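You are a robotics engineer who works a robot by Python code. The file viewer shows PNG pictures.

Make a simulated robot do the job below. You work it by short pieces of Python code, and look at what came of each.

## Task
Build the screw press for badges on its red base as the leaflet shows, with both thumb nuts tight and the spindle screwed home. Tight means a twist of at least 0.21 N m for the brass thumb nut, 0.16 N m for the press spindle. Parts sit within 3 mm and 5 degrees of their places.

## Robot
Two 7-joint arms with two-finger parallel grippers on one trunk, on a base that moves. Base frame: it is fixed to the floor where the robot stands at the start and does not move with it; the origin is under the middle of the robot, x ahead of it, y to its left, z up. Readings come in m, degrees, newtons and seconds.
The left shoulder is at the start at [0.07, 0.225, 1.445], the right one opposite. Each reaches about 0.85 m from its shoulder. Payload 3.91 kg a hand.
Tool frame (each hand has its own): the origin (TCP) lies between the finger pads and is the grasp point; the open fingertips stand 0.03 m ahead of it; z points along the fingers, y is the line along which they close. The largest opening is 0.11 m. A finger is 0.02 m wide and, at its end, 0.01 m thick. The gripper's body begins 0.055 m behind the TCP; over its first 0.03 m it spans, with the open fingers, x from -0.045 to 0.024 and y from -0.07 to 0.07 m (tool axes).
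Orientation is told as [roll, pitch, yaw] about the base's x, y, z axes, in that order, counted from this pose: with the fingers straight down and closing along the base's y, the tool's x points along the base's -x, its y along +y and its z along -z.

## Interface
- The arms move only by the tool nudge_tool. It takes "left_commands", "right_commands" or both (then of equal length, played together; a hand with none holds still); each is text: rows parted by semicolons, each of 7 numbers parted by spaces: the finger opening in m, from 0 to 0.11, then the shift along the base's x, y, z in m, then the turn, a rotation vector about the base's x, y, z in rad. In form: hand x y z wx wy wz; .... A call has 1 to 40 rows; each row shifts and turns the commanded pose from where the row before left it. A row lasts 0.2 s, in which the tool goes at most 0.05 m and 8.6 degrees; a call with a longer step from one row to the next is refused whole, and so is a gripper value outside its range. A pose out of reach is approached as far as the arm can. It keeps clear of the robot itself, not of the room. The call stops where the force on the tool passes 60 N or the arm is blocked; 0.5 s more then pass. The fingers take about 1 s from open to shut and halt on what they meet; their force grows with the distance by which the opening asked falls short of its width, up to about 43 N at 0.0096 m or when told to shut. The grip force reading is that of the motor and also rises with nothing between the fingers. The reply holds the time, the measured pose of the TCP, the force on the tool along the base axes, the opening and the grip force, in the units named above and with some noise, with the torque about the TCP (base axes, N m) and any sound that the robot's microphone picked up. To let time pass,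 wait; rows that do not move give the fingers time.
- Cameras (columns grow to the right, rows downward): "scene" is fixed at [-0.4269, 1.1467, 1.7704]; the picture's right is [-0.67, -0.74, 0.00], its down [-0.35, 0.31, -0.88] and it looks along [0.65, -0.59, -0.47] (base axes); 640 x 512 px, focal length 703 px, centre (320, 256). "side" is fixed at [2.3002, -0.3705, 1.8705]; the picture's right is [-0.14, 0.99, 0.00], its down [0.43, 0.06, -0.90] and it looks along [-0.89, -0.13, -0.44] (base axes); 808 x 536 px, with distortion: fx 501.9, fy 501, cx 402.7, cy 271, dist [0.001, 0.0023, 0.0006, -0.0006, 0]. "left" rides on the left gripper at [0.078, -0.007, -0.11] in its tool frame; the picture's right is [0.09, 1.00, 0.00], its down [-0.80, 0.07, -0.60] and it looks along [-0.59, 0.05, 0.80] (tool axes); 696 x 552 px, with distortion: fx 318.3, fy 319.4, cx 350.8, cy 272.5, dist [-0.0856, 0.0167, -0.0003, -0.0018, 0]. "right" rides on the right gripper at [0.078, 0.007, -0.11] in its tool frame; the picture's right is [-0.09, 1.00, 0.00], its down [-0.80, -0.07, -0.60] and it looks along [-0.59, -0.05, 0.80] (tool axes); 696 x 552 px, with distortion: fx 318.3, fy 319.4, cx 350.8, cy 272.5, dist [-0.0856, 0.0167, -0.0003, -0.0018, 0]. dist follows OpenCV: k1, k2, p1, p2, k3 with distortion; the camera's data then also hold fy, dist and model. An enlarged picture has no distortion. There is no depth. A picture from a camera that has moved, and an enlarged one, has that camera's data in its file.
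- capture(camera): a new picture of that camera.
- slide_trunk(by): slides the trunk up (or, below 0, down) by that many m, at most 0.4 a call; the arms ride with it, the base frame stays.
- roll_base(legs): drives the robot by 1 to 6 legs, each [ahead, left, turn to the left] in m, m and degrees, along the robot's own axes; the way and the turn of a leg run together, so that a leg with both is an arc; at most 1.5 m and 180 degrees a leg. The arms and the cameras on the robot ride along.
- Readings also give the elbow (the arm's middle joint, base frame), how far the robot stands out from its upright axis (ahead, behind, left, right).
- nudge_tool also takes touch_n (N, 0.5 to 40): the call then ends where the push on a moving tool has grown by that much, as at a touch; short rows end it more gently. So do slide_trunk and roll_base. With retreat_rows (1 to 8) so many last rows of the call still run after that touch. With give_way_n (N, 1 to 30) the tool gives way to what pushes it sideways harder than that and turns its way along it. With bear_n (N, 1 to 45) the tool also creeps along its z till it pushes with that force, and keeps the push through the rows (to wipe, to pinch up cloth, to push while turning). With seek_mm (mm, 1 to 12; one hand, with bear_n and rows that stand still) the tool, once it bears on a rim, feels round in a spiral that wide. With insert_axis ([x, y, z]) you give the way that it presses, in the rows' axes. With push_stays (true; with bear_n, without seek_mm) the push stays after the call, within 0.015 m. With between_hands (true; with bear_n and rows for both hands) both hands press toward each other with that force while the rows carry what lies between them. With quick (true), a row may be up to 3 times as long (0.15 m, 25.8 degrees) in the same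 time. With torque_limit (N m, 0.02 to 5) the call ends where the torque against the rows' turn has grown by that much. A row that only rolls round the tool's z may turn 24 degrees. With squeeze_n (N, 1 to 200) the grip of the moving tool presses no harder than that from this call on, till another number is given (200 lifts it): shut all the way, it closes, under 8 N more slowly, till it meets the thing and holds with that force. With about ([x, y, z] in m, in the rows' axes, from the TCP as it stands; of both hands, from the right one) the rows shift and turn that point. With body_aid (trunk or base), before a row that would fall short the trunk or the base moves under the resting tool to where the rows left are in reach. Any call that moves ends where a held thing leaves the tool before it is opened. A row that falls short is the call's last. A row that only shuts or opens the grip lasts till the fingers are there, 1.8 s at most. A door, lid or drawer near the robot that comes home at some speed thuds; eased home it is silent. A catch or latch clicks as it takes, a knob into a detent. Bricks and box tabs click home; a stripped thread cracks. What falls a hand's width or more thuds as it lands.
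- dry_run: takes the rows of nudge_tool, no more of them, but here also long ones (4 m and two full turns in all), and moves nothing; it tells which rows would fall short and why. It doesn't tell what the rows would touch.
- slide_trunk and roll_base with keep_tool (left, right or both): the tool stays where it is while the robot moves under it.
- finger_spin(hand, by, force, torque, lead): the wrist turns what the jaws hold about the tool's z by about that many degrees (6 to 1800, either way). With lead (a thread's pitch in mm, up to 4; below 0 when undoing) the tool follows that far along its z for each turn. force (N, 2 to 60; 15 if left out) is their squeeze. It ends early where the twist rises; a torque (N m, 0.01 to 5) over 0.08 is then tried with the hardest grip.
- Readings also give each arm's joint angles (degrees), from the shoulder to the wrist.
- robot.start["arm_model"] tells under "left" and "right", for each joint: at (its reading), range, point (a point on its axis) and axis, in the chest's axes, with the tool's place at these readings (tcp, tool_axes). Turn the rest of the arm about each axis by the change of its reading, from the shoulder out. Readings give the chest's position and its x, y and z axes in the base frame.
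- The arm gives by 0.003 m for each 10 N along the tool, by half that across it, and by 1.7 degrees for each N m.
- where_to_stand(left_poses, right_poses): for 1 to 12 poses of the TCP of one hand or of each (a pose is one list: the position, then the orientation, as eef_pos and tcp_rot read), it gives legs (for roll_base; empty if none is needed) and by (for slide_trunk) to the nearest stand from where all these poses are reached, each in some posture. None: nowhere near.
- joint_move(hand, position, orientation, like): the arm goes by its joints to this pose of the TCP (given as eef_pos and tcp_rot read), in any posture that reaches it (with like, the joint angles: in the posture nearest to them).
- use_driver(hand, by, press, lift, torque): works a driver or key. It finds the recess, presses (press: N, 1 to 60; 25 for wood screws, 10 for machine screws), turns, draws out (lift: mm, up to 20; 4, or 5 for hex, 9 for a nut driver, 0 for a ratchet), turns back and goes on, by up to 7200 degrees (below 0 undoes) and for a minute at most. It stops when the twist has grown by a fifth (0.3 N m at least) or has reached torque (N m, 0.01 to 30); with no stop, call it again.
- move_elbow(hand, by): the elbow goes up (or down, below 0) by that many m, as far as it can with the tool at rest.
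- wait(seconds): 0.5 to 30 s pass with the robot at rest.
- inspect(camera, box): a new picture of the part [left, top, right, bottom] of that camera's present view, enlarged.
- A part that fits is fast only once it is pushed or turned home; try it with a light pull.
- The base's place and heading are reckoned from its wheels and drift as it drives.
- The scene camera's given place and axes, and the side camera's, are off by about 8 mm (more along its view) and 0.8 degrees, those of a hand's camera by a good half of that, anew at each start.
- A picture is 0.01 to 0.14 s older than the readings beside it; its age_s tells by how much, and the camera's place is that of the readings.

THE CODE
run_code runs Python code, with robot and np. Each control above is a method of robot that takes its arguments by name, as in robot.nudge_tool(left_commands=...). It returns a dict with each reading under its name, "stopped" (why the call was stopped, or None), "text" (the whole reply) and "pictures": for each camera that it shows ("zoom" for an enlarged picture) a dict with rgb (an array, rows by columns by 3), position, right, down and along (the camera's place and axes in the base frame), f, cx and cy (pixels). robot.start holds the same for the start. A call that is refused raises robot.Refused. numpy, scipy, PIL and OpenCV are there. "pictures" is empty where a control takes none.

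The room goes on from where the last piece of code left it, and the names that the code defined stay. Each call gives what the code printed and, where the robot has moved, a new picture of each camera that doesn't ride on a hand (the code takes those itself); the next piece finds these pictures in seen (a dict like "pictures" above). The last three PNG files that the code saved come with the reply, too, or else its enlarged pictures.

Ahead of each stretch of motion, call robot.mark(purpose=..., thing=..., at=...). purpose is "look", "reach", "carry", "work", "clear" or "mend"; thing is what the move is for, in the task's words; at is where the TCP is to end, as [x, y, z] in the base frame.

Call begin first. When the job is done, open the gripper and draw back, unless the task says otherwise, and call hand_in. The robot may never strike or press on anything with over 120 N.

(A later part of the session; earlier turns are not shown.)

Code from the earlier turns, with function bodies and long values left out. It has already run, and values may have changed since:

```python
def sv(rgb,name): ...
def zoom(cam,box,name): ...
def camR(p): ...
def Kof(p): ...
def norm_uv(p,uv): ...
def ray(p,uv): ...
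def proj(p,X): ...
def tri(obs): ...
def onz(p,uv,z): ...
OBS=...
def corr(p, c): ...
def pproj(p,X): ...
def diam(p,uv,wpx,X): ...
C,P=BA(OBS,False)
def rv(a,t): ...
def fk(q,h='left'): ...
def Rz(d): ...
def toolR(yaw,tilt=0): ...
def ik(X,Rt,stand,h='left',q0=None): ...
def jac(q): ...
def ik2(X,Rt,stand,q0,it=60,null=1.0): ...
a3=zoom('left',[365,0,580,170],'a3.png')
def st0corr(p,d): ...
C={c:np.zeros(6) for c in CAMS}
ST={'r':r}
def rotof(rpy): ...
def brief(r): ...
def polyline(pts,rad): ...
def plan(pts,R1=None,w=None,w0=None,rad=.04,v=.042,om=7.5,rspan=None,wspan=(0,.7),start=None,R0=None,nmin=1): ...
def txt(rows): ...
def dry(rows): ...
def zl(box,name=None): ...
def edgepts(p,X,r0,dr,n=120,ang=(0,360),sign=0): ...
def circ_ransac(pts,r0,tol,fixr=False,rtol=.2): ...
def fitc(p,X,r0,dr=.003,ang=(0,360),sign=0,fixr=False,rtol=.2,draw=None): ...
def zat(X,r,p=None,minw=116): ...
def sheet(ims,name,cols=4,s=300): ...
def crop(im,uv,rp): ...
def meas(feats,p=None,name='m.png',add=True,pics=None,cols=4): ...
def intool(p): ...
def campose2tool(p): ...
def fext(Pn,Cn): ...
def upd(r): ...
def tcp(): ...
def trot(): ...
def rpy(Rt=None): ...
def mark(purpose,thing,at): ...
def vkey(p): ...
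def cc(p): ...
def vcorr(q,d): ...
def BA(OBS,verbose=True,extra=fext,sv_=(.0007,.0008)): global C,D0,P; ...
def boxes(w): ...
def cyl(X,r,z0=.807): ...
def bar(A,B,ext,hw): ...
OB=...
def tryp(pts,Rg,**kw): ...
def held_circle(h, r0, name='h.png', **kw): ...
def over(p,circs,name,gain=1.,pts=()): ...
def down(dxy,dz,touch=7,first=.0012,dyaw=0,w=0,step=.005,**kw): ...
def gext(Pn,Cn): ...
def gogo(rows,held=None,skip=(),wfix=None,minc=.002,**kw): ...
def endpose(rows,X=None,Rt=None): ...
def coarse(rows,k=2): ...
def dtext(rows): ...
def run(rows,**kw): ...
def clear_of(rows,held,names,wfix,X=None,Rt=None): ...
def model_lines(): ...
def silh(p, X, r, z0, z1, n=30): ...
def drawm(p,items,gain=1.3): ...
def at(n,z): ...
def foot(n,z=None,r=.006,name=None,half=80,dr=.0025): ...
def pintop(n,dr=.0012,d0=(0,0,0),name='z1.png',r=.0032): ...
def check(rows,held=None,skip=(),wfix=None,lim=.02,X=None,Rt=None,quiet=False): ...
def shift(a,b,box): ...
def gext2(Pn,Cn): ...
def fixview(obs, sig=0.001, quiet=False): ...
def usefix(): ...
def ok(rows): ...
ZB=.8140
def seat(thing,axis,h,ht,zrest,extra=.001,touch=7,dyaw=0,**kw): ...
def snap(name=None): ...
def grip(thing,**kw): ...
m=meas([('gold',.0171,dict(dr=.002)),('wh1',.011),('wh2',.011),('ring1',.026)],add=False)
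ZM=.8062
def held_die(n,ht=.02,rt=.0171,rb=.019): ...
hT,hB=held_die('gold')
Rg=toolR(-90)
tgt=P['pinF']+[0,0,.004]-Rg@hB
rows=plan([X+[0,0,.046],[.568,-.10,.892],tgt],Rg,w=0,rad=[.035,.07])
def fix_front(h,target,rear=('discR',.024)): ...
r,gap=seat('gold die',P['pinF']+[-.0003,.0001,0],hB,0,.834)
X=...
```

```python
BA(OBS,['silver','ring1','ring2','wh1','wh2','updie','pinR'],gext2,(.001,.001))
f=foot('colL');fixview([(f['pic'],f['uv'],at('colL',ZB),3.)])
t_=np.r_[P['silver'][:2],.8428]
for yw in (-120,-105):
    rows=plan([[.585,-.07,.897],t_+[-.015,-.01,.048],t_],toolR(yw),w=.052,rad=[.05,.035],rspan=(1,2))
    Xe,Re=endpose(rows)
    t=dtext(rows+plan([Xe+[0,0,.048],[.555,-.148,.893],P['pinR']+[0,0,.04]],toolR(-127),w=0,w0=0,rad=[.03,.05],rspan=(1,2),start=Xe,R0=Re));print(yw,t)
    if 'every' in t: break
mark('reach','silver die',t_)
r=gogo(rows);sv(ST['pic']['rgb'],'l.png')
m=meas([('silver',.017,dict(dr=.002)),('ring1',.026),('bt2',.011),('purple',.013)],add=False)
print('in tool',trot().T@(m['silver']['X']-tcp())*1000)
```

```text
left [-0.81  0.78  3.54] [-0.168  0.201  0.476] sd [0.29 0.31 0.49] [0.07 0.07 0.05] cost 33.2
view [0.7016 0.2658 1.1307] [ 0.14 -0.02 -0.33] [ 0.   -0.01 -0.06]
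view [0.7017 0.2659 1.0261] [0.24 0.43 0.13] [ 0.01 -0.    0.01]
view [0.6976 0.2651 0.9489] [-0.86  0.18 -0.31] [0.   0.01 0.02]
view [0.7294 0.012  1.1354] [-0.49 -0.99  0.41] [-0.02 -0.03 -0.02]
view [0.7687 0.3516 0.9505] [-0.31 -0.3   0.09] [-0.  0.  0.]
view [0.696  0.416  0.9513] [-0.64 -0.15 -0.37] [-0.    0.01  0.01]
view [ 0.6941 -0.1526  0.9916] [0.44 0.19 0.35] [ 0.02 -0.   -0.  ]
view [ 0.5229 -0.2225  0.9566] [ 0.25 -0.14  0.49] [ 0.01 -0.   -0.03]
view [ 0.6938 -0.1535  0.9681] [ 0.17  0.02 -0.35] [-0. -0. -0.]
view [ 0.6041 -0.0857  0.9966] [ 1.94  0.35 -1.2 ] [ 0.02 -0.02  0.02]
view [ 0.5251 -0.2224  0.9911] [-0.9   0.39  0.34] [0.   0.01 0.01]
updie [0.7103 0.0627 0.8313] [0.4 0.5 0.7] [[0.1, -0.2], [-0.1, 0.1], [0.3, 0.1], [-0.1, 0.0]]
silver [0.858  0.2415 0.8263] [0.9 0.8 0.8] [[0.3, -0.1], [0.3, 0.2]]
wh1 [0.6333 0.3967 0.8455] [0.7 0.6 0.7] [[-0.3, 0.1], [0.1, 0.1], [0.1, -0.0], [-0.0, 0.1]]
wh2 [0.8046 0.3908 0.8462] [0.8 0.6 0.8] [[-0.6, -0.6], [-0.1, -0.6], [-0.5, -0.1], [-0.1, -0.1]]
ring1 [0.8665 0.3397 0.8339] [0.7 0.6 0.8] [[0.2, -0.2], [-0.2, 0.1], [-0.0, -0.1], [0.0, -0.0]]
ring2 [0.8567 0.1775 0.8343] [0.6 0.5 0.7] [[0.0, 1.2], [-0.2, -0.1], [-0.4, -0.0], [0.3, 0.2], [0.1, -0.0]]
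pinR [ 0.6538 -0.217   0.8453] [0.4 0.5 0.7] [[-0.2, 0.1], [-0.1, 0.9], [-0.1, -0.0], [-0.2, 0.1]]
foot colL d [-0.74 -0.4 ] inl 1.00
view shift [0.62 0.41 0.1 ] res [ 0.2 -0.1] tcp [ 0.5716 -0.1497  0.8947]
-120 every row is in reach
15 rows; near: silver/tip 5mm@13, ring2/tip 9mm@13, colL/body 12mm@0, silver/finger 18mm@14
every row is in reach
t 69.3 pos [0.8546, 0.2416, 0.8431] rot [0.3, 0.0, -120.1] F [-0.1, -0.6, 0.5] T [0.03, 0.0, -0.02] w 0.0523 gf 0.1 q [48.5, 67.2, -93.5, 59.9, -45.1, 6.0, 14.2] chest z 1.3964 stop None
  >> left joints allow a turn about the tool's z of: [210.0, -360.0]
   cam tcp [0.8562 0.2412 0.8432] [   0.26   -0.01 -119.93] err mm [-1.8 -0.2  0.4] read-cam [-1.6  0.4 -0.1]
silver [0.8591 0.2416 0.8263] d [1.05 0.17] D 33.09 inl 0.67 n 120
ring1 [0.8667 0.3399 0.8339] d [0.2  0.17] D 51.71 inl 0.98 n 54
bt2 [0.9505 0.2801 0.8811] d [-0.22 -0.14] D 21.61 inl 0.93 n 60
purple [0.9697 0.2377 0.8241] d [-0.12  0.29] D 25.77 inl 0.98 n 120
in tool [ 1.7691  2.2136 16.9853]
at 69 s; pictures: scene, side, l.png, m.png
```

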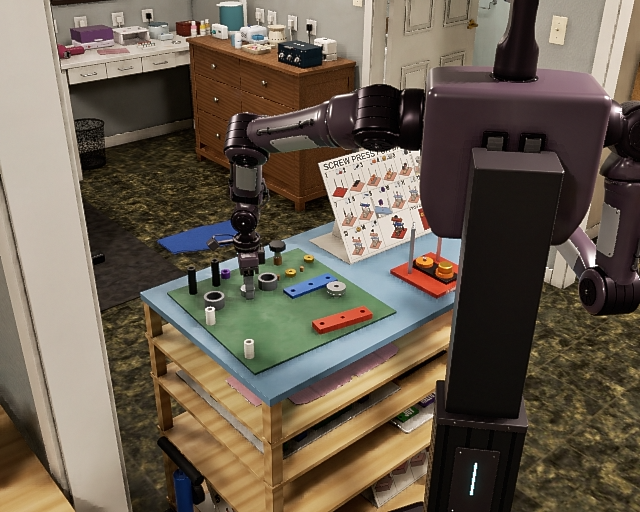

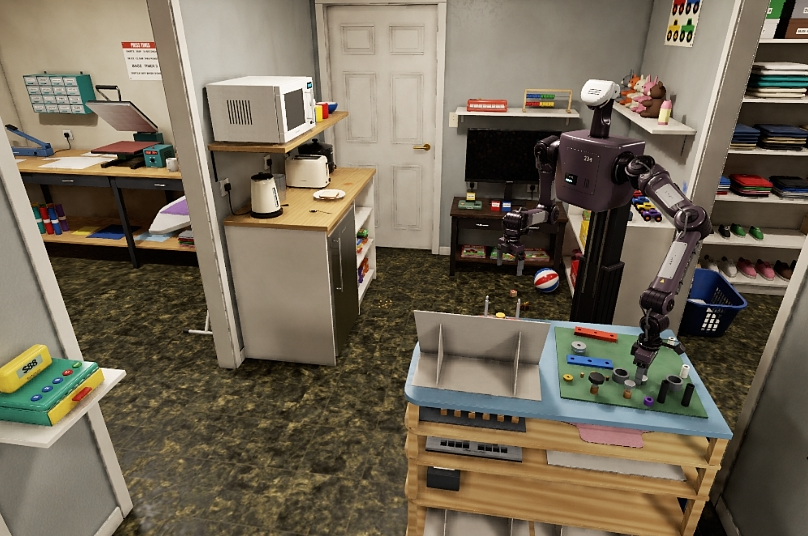

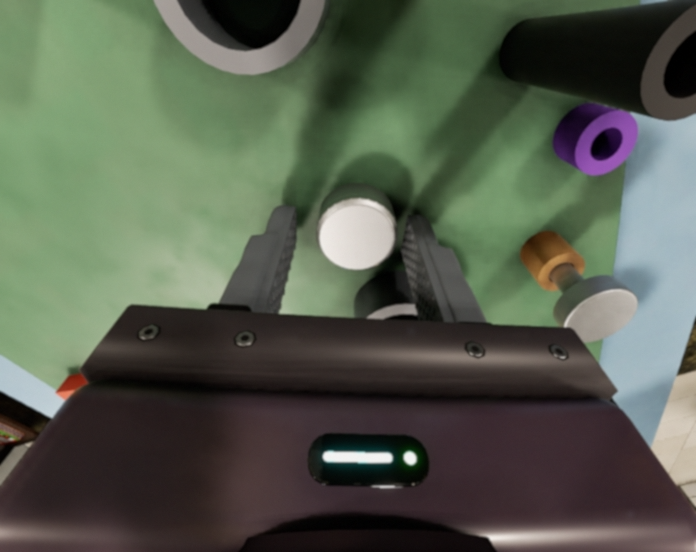

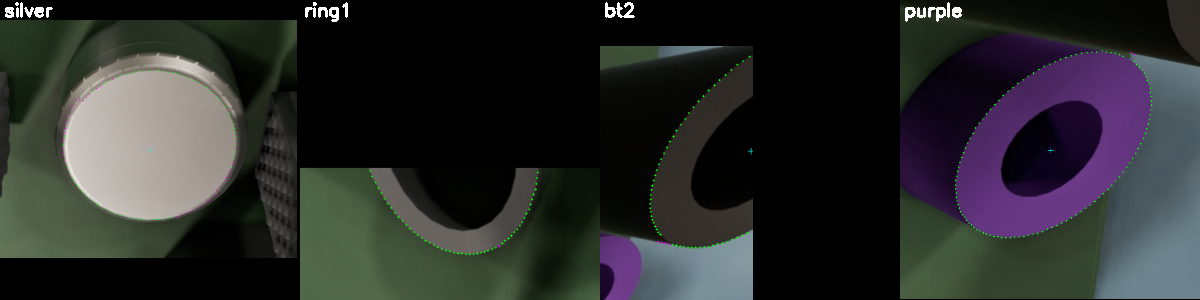

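```python
zram=zl([500,215,660,345],'z2.png')
for n in ('purple',): OBS[n].append((m[n]['pic'],m[n]['uv']))
fixview([(m[n]['pic'],m[n]['uv'],P[n],2) for n in ('purple','ring1')])
r=grip('silver die')
hT,hB=held_die('silver',rt=.0168)
del OB['silver']
Rg=toolR(-127);tgt=P['pinR']+[0,0,.004]-Rg@hB;X=tcp()
rows=plan([X+[-.004,0,.048],[.555,-.146,.897],tgt],Rg,w=0,rad=[.03,.05],rspan=(1,2),v=.038)
mark('carry','silver die',tgt)
r=gogo(rows,('cyl',hT,.019,.02),wfix=.038)
def fix_rear(h,target):
    f=foot('colL');obs=[(f['pic'],f['uv'],at('colL',ZB),2.)];ims=[]
    uv=pproj(cc(ST['pic']),P['colL']+f['d'])[0]
    if 25<uv[0]<670 and 20<uv[1]<530:
        zd=zat(P['colL']+f['d'],.004);ot=fitc(zd,P['colL']+f['d'],.0029,dr=.0012);print('top',ot['X']-P['colL'],ot['r'],ot['inl'])
        if ot['inl']>.7: obs.append((zd,ot['uv'],P['colL'],8.))
    fixview(obs)
    print('off',(np.array(target)-tcp()-trot()@h)*1000);zc=zat(at('colR',ZB+.01),.012)
    sheet([drawm(ST['pic'],[]),drawm(f['pic'],[('c',at('colL',ZB),.006),('s',P['colL'],.006,ZB,.9)]),drawm(zc,[('c',at('colR',ZB),.006),('s',P['colR'],.006,ZB,.9)])],'z1.png',3,500)
if r:
    ob=held_circle(hB,.019,dr=.0015,ang=(105,255),fixr=True,name='h2.png')
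    fix_rear(hB,P['pinR'])
```

```text
view shift [-0.03 -0.18  0.21] res [ 0.1 -0.1 -0.2  0.3] tcp [0.8562 0.2411 0.8435]
t 71.1 pos [0.8545, 0.2432, 0.8425] rot [0.0, -0.1, -120.1] F [-0.3, -0.6, 1.8] T [0.0, 0.0, -0.01] w 0.0375 gf 43.0 q [48.3, 67.2, -93.5, 59.7, -45.1, 6.3, 14.1] chest z 1.3964 stop None
  >> left joints allow a turn about the tool's z of: [210.0, -360.0]
   cam tcp [0.8556 0.2425 0.8426] [   0.07   -0.18 -119.88] err mm [-0.6  1.4 -0.8] read-cam [-1.1  0.7 -0.1]
in tool [ 1.7  -0.36 16.66] D 33.23 inl 0.66
in tool [ 1.59 -0.04 36.66] D 38.00 inl 0.72
19 rows; near: pinR/held 4mm@18, dieF/held 7mm@16, colL/body 10mm@14, pinR/tip 10mm@17, colR/plug 11mm@18, colR/body 12mm@17, dieF/tip 14mm@17, ring2/tip 15mm@1, colL/camera 15mm@18, discR/held 16mm@18
every row is in reach
t 75.5 pos [0.6524, -0.219, 0.8864] rot [0.0, 0.1, -126.9] F [0.2, 0.3, -1.2] T [-0.02, -0.01, 0.0] w 0.0375 gf 42.9 q [65.1, 1.6, -90.8, 25.9, -66.7, -9.5, 34.1] chest z 1.3942 stop None
  >> left joints allow a turn about the tool's z of: [250.0, -260.0]
   cam tcp [ 0.6546 -0.22    0.8877] [  -0.      0.18 -126.81] err mm [ 1.8 -1.6  1.7] read-cam [-2.2  1.  -1.3]
in tool [ 1.82 -0.09 36.66] D 38.00 inl 0.97
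foot colL d [-0.67 -0.79] inl 0.88
top [-0.0015 -0.0009  0.    ] 0.003039747282320658 1.0
view shift [ 0.55  0.78 -0.53] res [ 0.  -0.1 -0.  -0.1] tcp [ 0.6552 -0.2192  0.8871]
off [-2.3863  0.7391 -5.125 ]
at 76 s; pictures: scene, side, h1.png, h2.png, z1.png
```

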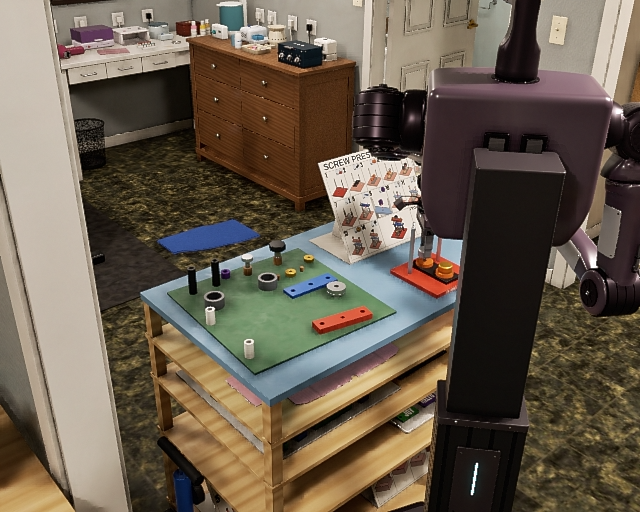

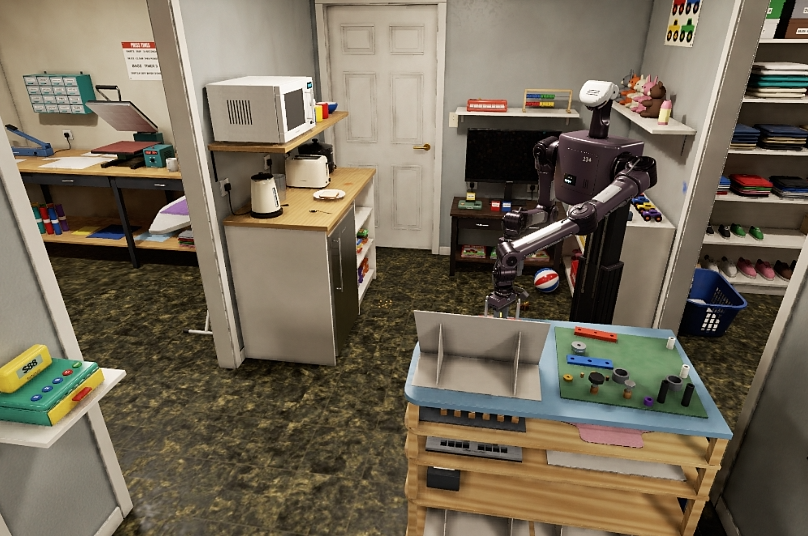

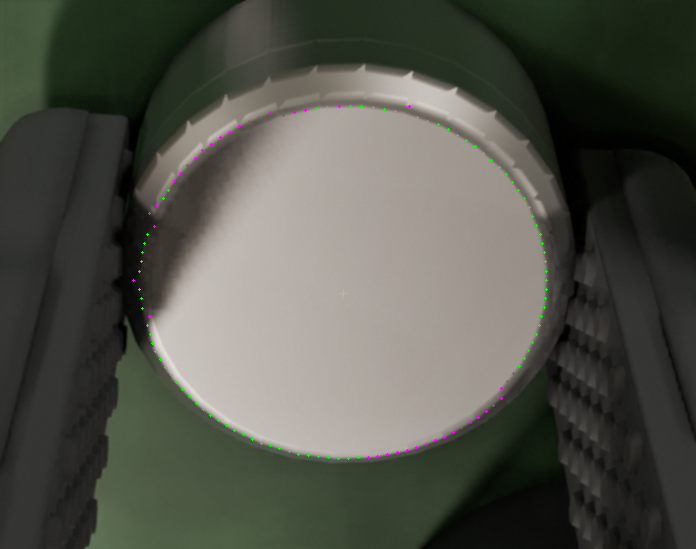

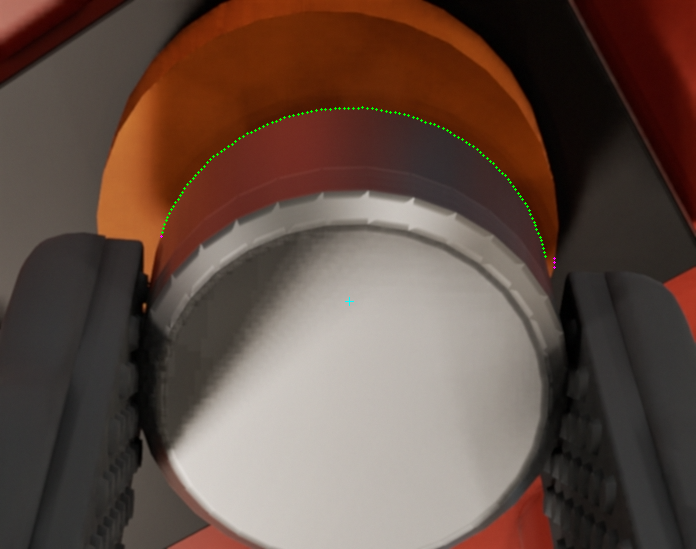

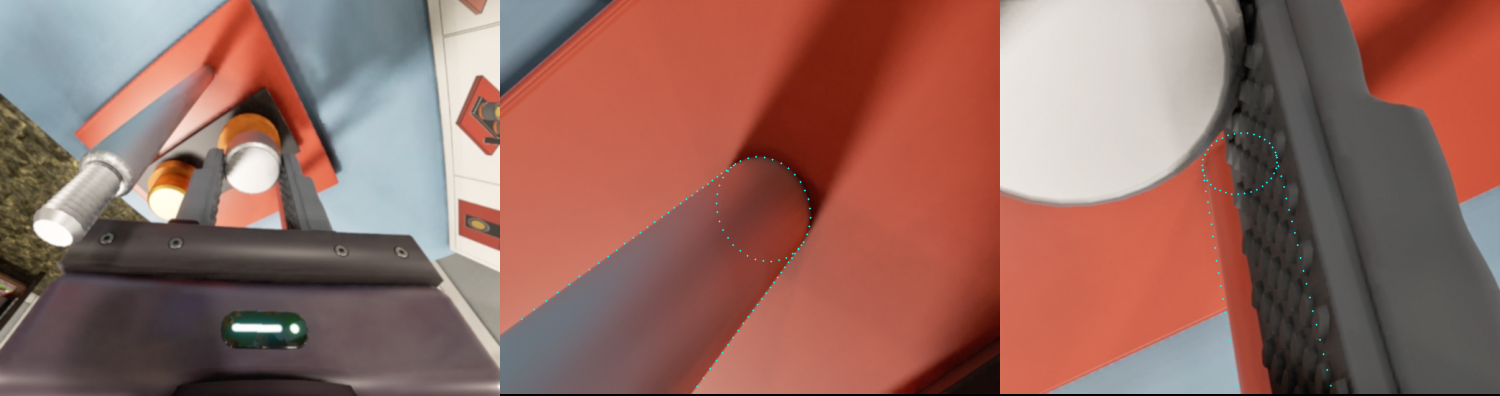

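```python
hB=ob['h']
r,gap=seat('silver die',P['pinR'],hB,0,.834)
if abs(gap)<.002:
    P['dieR']=at('pinR',.854);OB['dieR']=cyl(P['dieR'],.019,.834)
    X=tcp();e=[.565,-.150,.897]
    mark('clear','silver die',e)
    r=gogo([[.050,0,0,0,0,0,0]]+plan([X+[0,0,.026],e],toolR(-127),w=.05,w0=.05,rad=.012,v=.036),minc=.001);sv(ST['pic']['rgb'],'l.png')
    s4=zoom('scene',[375,208,481,298],'s4.png');sv(zram['rgb'],'z2.png')
```

```text
shift [-2.48  0.53] down 16.5
t 76.9 pos [0.6505, -0.2188, 0.8709] rot [0.0, 0.2, -126.9] F [1.2, 1.7, 2.9] T [0.01, -0.02, -0.02] w 0.0373 gf 43.4 q [63.6, -3.7, -92.2, 16.1, -64.4, -7.0, 30.3] chest z 1.3939 stop None
  >> left joints allow a turn about the tool's z of: [240.0, -260.0]
   cam tcp [ 0.6517 -0.2204  0.8714] [   0.04    0.26 -126.85] err mm [-0.9 -1.8  1.7] read-cam [-1.2  1.6 -0.5]
gap mm 0.7
7 rows; near: dieR/tip 3mm@2, colR/wrist 5mm@0, discR/tip 6mm@0, colL/camera 7mm@0, colR/body 10mm@0, colR/plug 11mm@0, colL/wrist 13mm@0, colL/bracket 15mm@0, discF/tip 16mm@0, dieF/tip 16mm@2
every row is in reach
t 79.6 pos [0.5638, -0.1478, 0.8943] rot [-0.1, -0.2, -127.2] F [-0.4, 0.1, -0.1] T [-0.05, 0.03, -0.02] w 0.0498 gf 0.2 q [58.1, 20.9, -86.4, 71.7, -71.4, -25.3, 56.6] chest z 1.3938 stop None
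  >> left joints allow a turn about the tool's z of: [260.0, -280.0]
   cam tcp [ 0.5625 -0.1491  0.8952] [  -0.03   -0.17 -127.31] err mm [-2.5  0.9 -1.8] read-cam [ 1.3  1.3 -0.9]
at 80 s; pictures: scene, side, l.png, s4.png, z2.png
```

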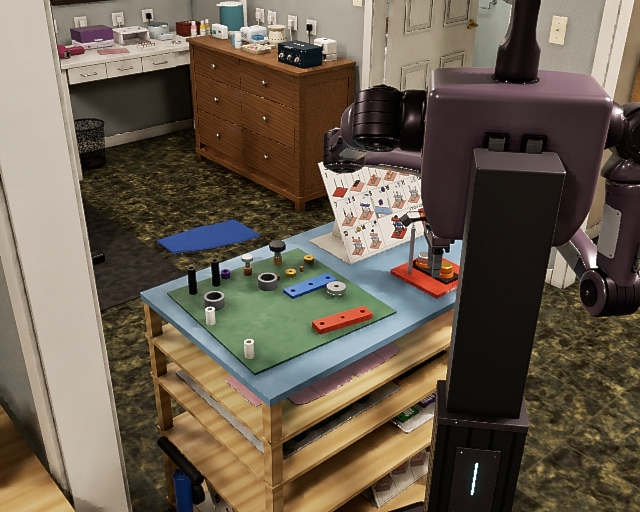

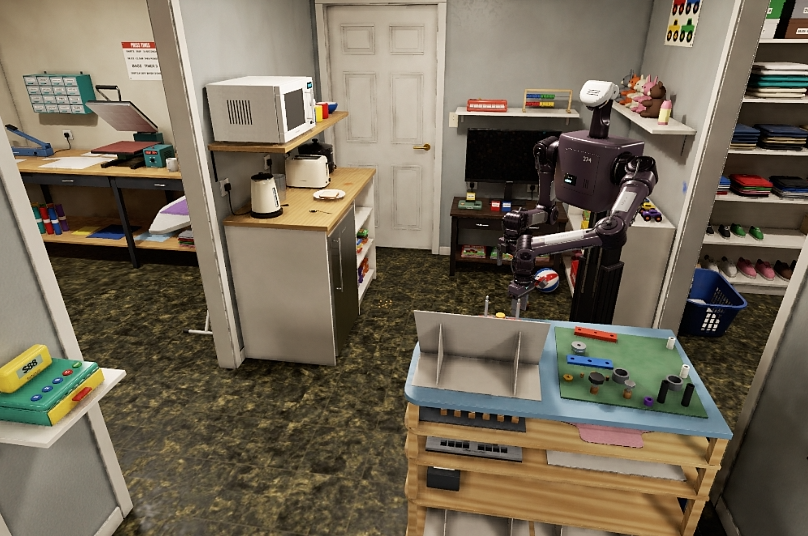

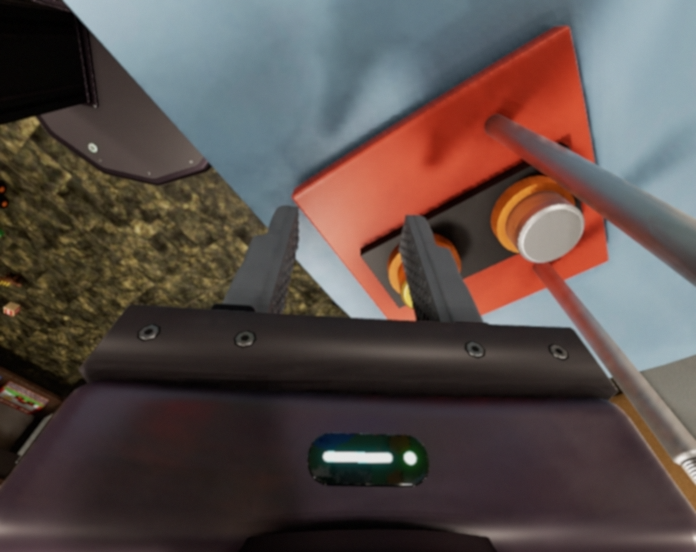

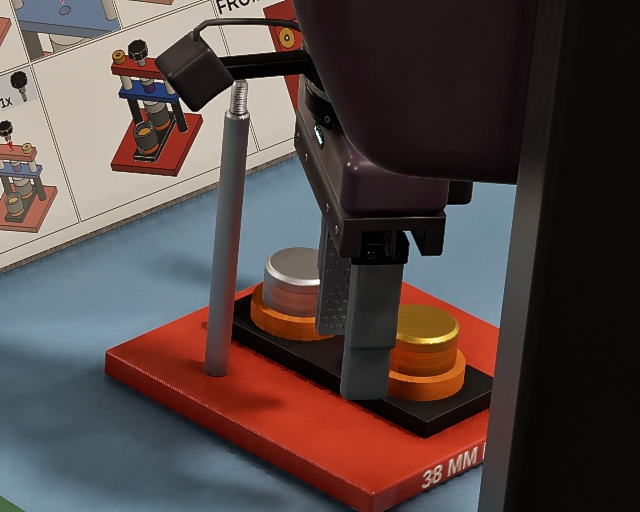

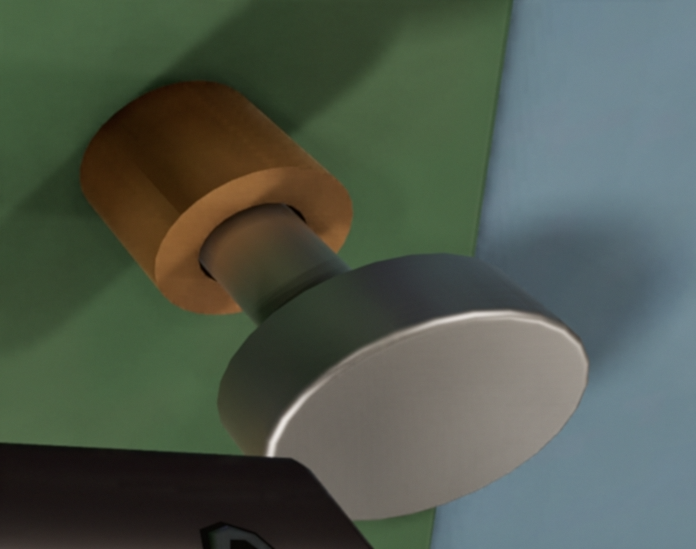

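```python
f1=foot('colL');zq=zat(P['cNL'],.01);f2=foot('colR')
fixview([(f1['pic'],f1['uv'],at('colL',ZB),3.)])
m=meas([('dieR',.0168,dict(dr=.002)),('discR',.024,dict(ang=(40,200)))],add=False)
fixview([(f1['pic'],f1['uv'],at('colL',ZB),3.),(m['discR']['pic'],m['discR']['uv'],P['discR'],2.)])
dR=onz(cc(m['dieR']['pic']),m['dieR']['uv'],.854);print('rear die',dR)
pegs=[onz(cc(a3),(345,423),.819),onz(cc(a3),(598,234),.819)];print(pegs)
for i,pg in enumerate(pegs): OB['peg%d'%i]=cyl(pg+[0,0,.002],.006)
t_=np.r_[P['ring2'][:2],.847]
rows=plan([[.58,-.07,.897],t_+[-.012,-.008,.05],t_],toolR(-120),w=.066,rad=[.05,.03],rspan=(1,2))
Xe,Re=endpose(rows)
print(dtext(rows+plan([Xe+[0,0,.05],[.555,-.148,.903],P['pinR']+[0,0,.054]],toolR(-127),w=0,w0=0,rad=[.03,.05],rspan=(1,2),start=Xe,R0=Re)))
mark('reach','grey ring',t_)
r=gogo(rows);sv(ST['pic']['rgb'],'l.png')
m=meas([('ring2',.026),('purple',.013),('ram',.0157),('bt2',.011)],add=False)
print('in tool',trot().T@(m['ring2']['X']-tcp())*1000)
```

```text
foot colL d [-1.88 -1.36] inl 0.94
foot colR d [-2.26 -2.55] inl 0.16
view shift [ 1.81  1.24 -0.07] res [ 0.2 -0.4] tcp [ 0.5643 -0.1478  0.8951]
dieR [ 0.6535 -0.2178  0.854 ] d [-0.28 -0.8 ] D 34.04 inl 0.49 n 120
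discR [ 0.6535 -0.2179  0.834 ] d [ 0.19 -0.16] D 47.82 inl 0.92 n 120
view shift [ 1.74  1.24 -0.22] res [ 0.6 -0.5 -0.3  0. ] tcp [ 0.5642 -0.1478  0.895 ]
rear die [ 0.6533 -0.2177  0.854 ]
[array([0.8628, 0.0539, 0.819 ]), array([0.8684, 0.134 , 0.819 ])]
every row is in reach
14 rows; near: ring2/tip 5mm@12, peg1/tip 14mm@13, ring2/finger 14mm@13, colL/body 19mm@0
every row is in reach
t 83.1 pos [0.8556, 0.1781, 0.8474] rot [0.0, 0.2, -120.2] F [0.8, 0.8, 0.6] T [0.0, 0.02, 0.0] w 0.0661 gf 0.0 q [50.0, 60.7, -88.0, 57.3, -51.6, 1.2, 15.0] chest z 1.3952 stop None
  >> left joints allow a turn about the tool's z of: [210.0, -360.0]
   cam tcp [0.8558 0.1766 0.8469] [   0.04    0.   -120.01] err mm [-0.8 -0.9 -0.1] read-cam [-0.2  1.5  0.5]
ring2 [0.857  0.1765 0.8343] d [ 0.29 -1.07] D 51.88 inl 0.97 n 120
purple not seen
ram [0.9461 0.179  0.8607] d [ 0.89 -1.18] D 31.38 inl 0.71 n 120
Traceback (most recent call last):
  File "code63", line 14, in <module>
    m=meas([('ring2',.026),('purple',.013),('ram',.0157),('bt2',.011)],add=False)
  File "code21", line 62, in meas
    z=zat(X,r0*1.3+.004,p) if pics is None else pics[k]
      ~~~^^^^^^^^^^^^^^^^^
  File "code21", line 49, in zat
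    return zl([x0,y0,x0+w,y0+h])
  File "code20", line 53, in zl
    p=robot.inspect(camera='left',box=[int(round(b)) for b in box])['pictures']['zoom'];p['cam']='left';p['tcp']=tcp();p['trot']=trot()
      ~~~~~~~~~~~~~^^^^^^^^^^^^^^^^^^^^^^^^^^^^^^^^^^^^^^^^^^^^^^^^
Refused: -263498 is not a number from 0 to 696
at 83 s; pictures: scene, side, m.png, l.png
```

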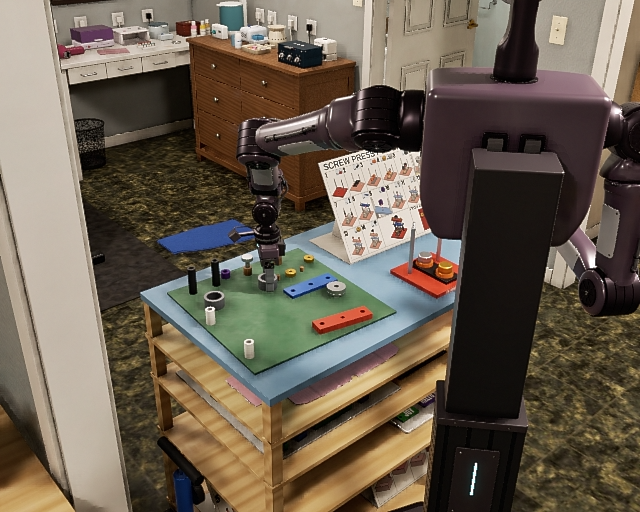

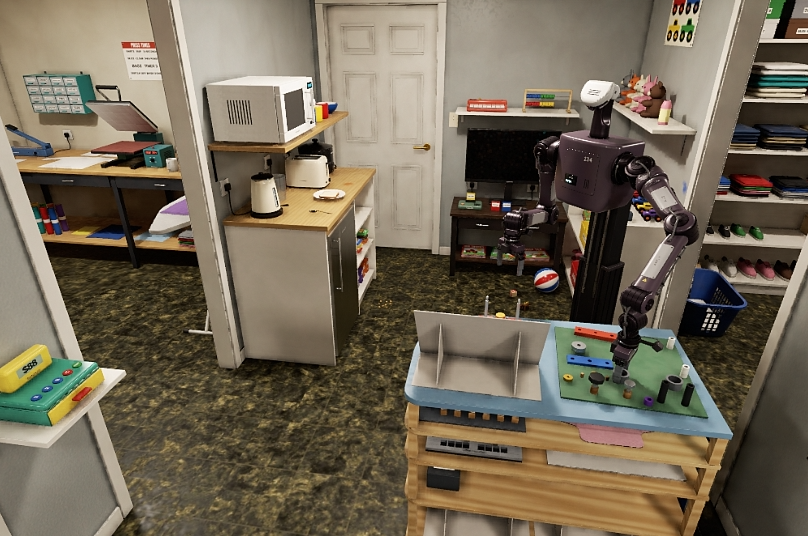

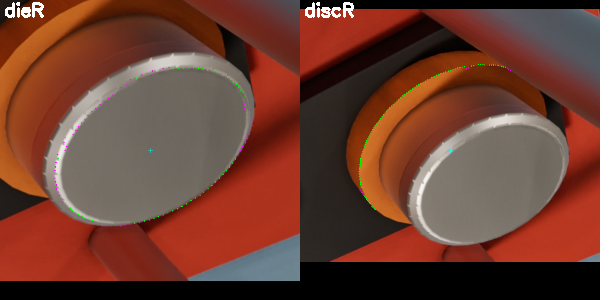

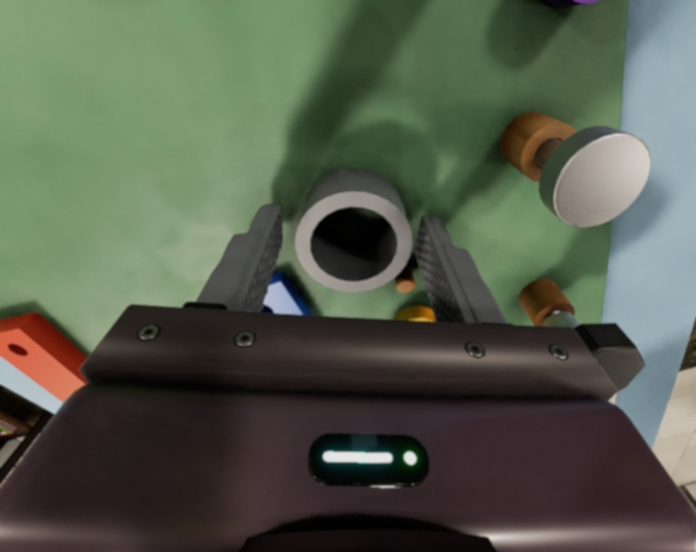

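```python
m=meas([('ring2',.026),('ram',.0157)],add=True)
fixview([(m[n]['pic'],m[n]['uv'],P[n],2) for n in ('ring2','ram')])
zram2=zl([490,100,660,240]);
r=grip('grey ring')
def held_ring(n):
    h=trot().T@(P[n]-tcp());h[1]=0;h[2]=tcp()[2]-ZM-.028
    o=held_circle(h,.026,dr=.002,name='h1.png');oi=held_circle(o['h'],.0195,dr=.0015,name='h1.png');ob=held_circle(o['h']+[0,0,.028],.026,dr=.0015,ang=(115,245),fixr=True,name='h2.png');return o['h'],ob['h']
hT,hB=held_ring('ring2');hB=np.r_[(hT[:2]+hB[:2])/2,hB[2]]
del OB['ring2'];P['dieR']=(np.r_[dR[:2],.854]*2+at('pinR',.854))/3
Rg=toolR(-127);tgt=P['dieR']+[0,0,.004]-Rg@hB;X=tcp()
rows=plan([X+[-.004,0,.052],[.555,-.146,.904],tgt],Rg,w=0,rad=[.03,.05],rspan=(1,2),v=.038)
mark('carry','grey ring',tgt)
r=gogo(rows,('cyl',hT,.026,.028),wfix=.052)
if r:
    ob=held_circle(hB,.026,dr=.0015,ang=(115,245),fixr=True,name='h2.png')
    fix_rear(hB,P['dieR'])
```

```text
ring2 [0.857  0.1765 0.8343] d [ 0.29 -1.07] D 51.88 inl 0.97 n 120
ram [0.9462 0.179  0.8607] d [ 0.9  -1.19] D 31.37 inl 0.68 n 120
view shift [-0.46  0.67 -0.68] res [-0.  -0.  -0.1 -0.1] tcp [0.8554 0.1773 0.8462]
t 84.7 pos [0.855, 0.1781, 0.8463] rot [0.2, -0.2, -120.1] F [0.0, 0.1, -0.6] T [-0.01, -0.05, 0.01] w 0.0512 gf 42.8 q [49.8, 60.9, -87.9, 57.5, -51.2, 1.3, 15.0] chest z 1.3949 stop None
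  >> left joints allow a turn about the tool's z of: [210.0, -360.0]
   cam tcp [0.856  0.1767 0.8454] [   0.2    -0.15 -120.  ] err mm [ 0.6 -0.6 -0.8] read-cam [-1.   1.4  0.9]
in tool [ 1.66 -0.14 10.54] D 51.16 inl 0.83
in tool [ 1.65 -0.15 10.54] D 38.14 inl 1.00
in tool [ 0.93 -0.07 38.54] D 52.00 inl 0.43
17 rows; near: dieR/held 4mm@16, dieF/held 7mm@14, colL/body 9mm@13, colR/plug 11mm@16, dieR/tip 11mm@16, colR/body 12mm@15, pinR/held 12mm@16, peg1/tip 14mm@0, peg1/held 14mm@0, colL/held 16mm@15
every row is in reach
t 89.2 pos [0.653, -0.2178, 0.8983] rot [-0.1, 0.3, -126.9] F [0.2, -0.3, -2.0] T [-0.01, 0.0, 0.0] w 0.0512 gf 42.8 q [65.3, 4.1, -87.4, 30.3, -68.8, -12.9, 34.8] chest z 1.3948 stop None
  >> left joints allow a turn about the tool's z of: [250.0, -260.0]
   cam tcp [ 0.6537 -0.2186  0.8999] [  -0.19    0.19 -126.87] err mm [0.9 0.  3.4] read-cam [-0.7  0.8 -1.6]
in tool [ 1.1  -0.12 38.54] D 52.00 inl 0.77
foot colL d [-1.73 -0.31] inl 0.89
top [-0.0023 -0.0004  0.    ] 0.003047625012281512 1.0
view shift [ 1.57  0.3  -0.61] res [ 0.2 -0.  -0.  -0.2] tcp [ 0.6552 -0.2183  0.8993]
off [-2.4187 -0.4978 -6.7731]
at 89 s; pictures: scene, side, h1.png, h2.png, z1.png
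```

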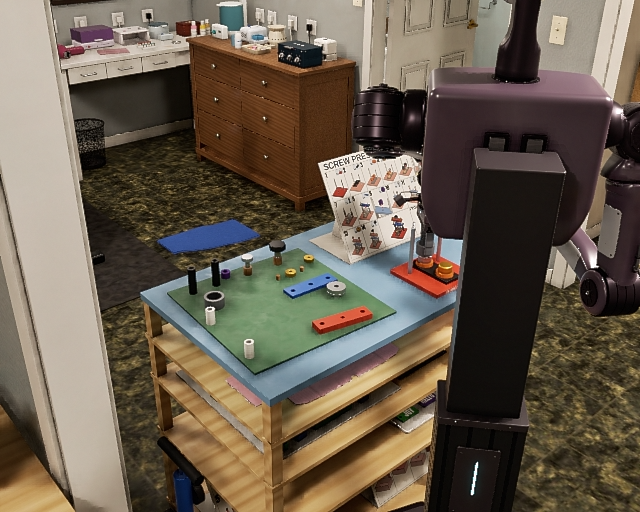

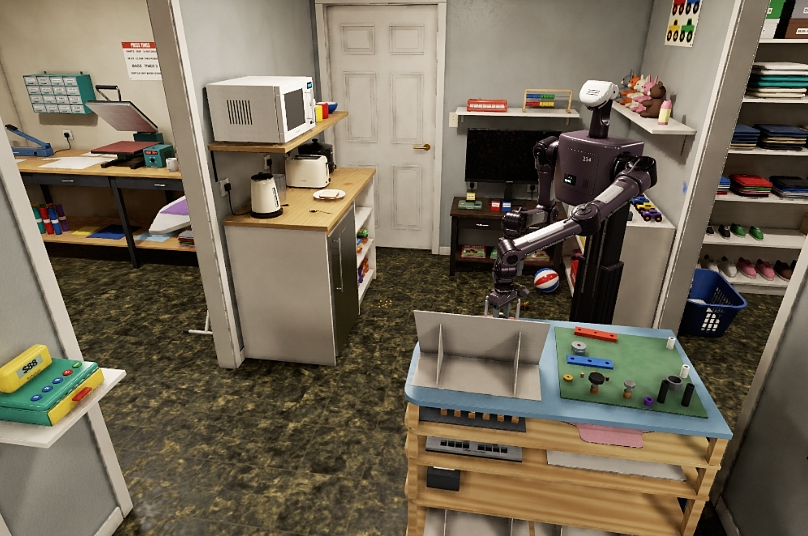

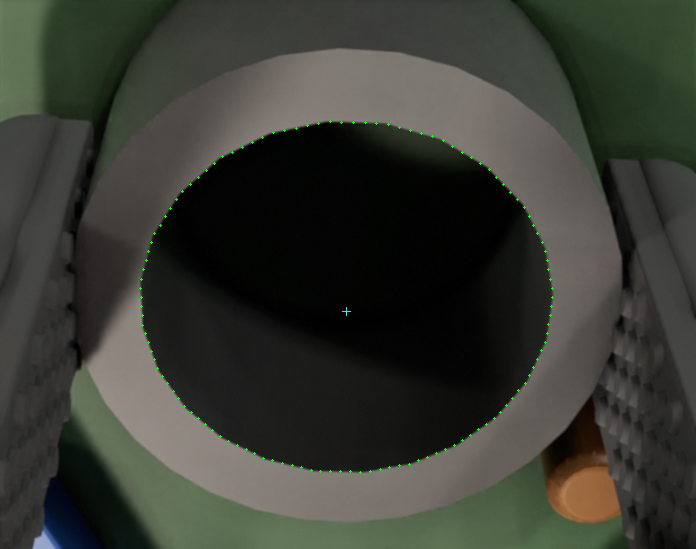

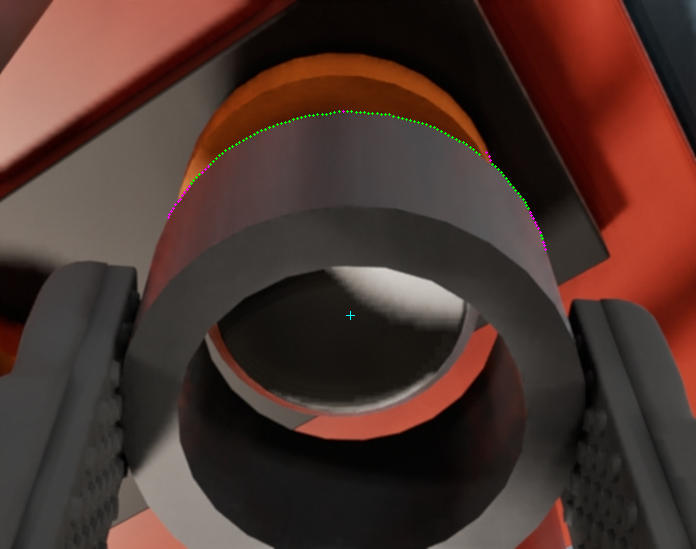

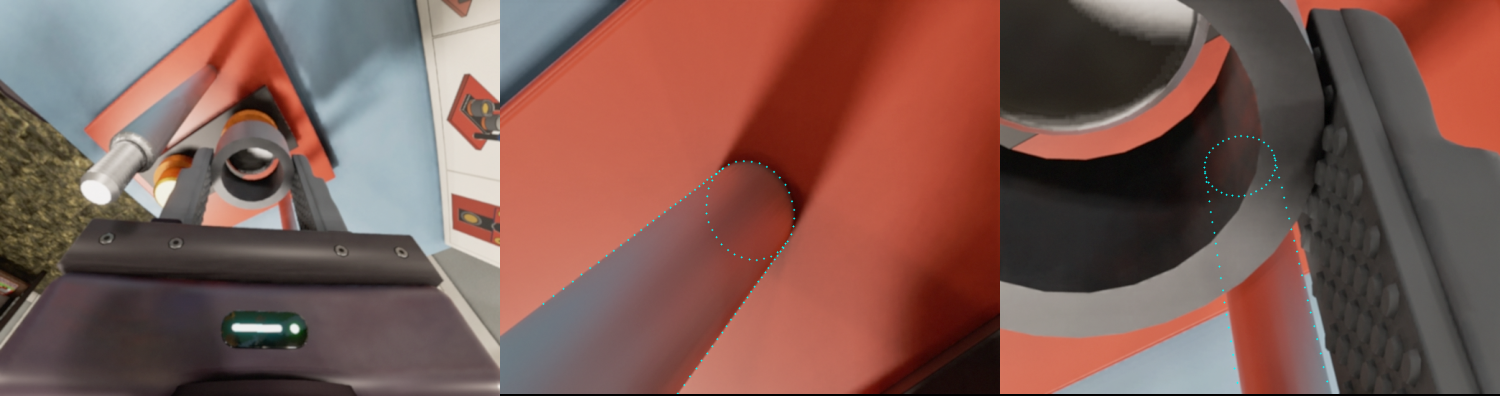

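```python
def camtool():
    q=corr(intool(ST['pic']),C['left']);return q['position']
def held_sized(h,r0,name='h1.png',**kw):
    o=held_circle(h,r0,name=name,**kw);c=camtool();hh=c+(o['h']-c)*r0/o['r'];print('  by size',np.round(hh*1000,2));return hh
hT=held_sized(hT,.02588,dr=.002);ob=held_circle(hT+[0,0,.028],.0259,dr=.0015,ang=(115,245),fixr=True,name='h2.png');hB=np.r_[(hT[:2]+ob['h'][:2])/2,hT[2]+.028]
Xh=tcp()+trot()@hB;print('off',(P['dieR']-Xh)*1000)
za=zat(P['dieR'],.026);sv(drawm(za,[('c',P['dieR'],.0168),('c',P['dieR']-[0,0,.002],.019),('c',Xh,.0194)]),'z1.png')
```

```text
in tool [ 1.68 -0.17 10.54] D 51.09 inl 0.82
  by size [ 0.72 -0.07 12.09]
in tool [ 0.74 -0.02 40.09] D 51.80 inl 0.97
off [-2.1308 -0.0184 -5.2262]
at 89 s; pictures: h1.png, h2.png, z1.png
```

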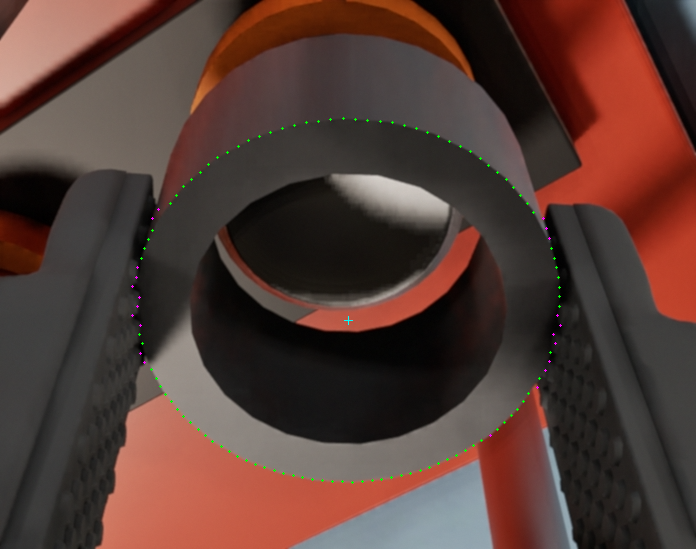

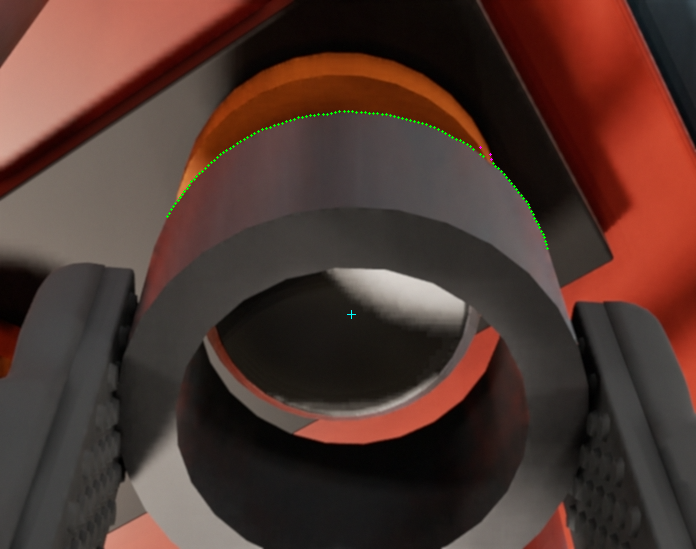

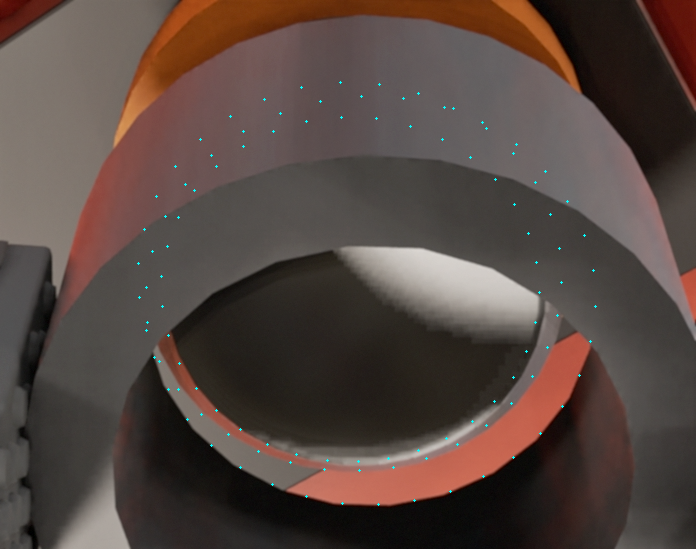

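```python
r,gap=seat('grey ring',P['dieR']+[.0002,-.0001,0],hB,0,.834)
if abs(gap)<.002:
    P['ringR']=np.r_[P['dieR'][:2],.862];OB['ringR']=cyl(P['ringR'],.026,.834)
    X=tcp();e=[.565,-.150,.905]
    mark('clear','grey ring',e)
    r=gogo([[.063,0,0,0,0,0,0]]+plan([X+[0,0,.029],e],toolR(-127),w=.063,w0=.063,rad=.011,v=.036),minc=.001);sv(ST['pic']['rgb'],'l.png')
    s4=zoom('scene',[375,208,481,298],'s4.png')
```

```text
shift [-1.93 -0.12] down 25.2
t 91.4 pos [0.6517, -0.2186, 0.8742] rot [-0.1, 0.2, -126.9] F [-0.3, -0.1, -1.3] T [-0.04, 0.02, -0.02] w 0.0512 gf 42.5 q [63.4, -1.1, -88.8, 20.1, -65.3, -10.5, 30.1] chest z 1.3948 stop stopped in row 7 (left hand): the force on the tool changed by as much as was asked; the commanded pose now lies on the row's line, as far along as the tool got
  >> left joints allow a turn about the tool's z of: [240.0, -260.0] | stopped in row 7 (left hand): the force on the tool changed by as much as was asked; the commanded pose now lies on the row's line, as far along as the tool got
   cam tcp [ 0.6519 -0.2197  0.8746] [  -0.12    0.11 -126.9 ] err mm [-1.4 -1.3  1.5] read-cam [-0.2  1.1 -0.4]
gap mm 0.5
7 rows; near: ringR/tip 1mm@2, colR/wrist 7mm@0, colL/camera 8mm@0, colR/plug 11mm@0, colR/body 11mm@0, dieR/tip 11mm@2, discR/tip 12mm@0, colL/wrist 13mm@0, ringR/finger 14mm@0, discF/tip 15mm@0
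every row is in reach
t 94.3 pos [0.564, -0.1489, 0.9043] rot [-0.2, 0.3, -126.9] F [0.5, -0.1, 0.1] T [0.0, -0.01, -0.02] w 0.0631 gf 0.0 q [57.7, 21.0, -83.5, 72.1, -74.3, -26.5, 57.1] chest z 1.3946 stop None
  >> left joints allow a turn about the tool's z of: [260.0, -120.0]
   cam tcp [ 0.5656 -0.1491  0.9063] [  -0.16    0.16 -126.9 ] err mm [0.6 0.9 1.3] read-cam [-1.6  0.2 -2. ]
at 94 s; pictures: scene, side, l.png, s4.png
```

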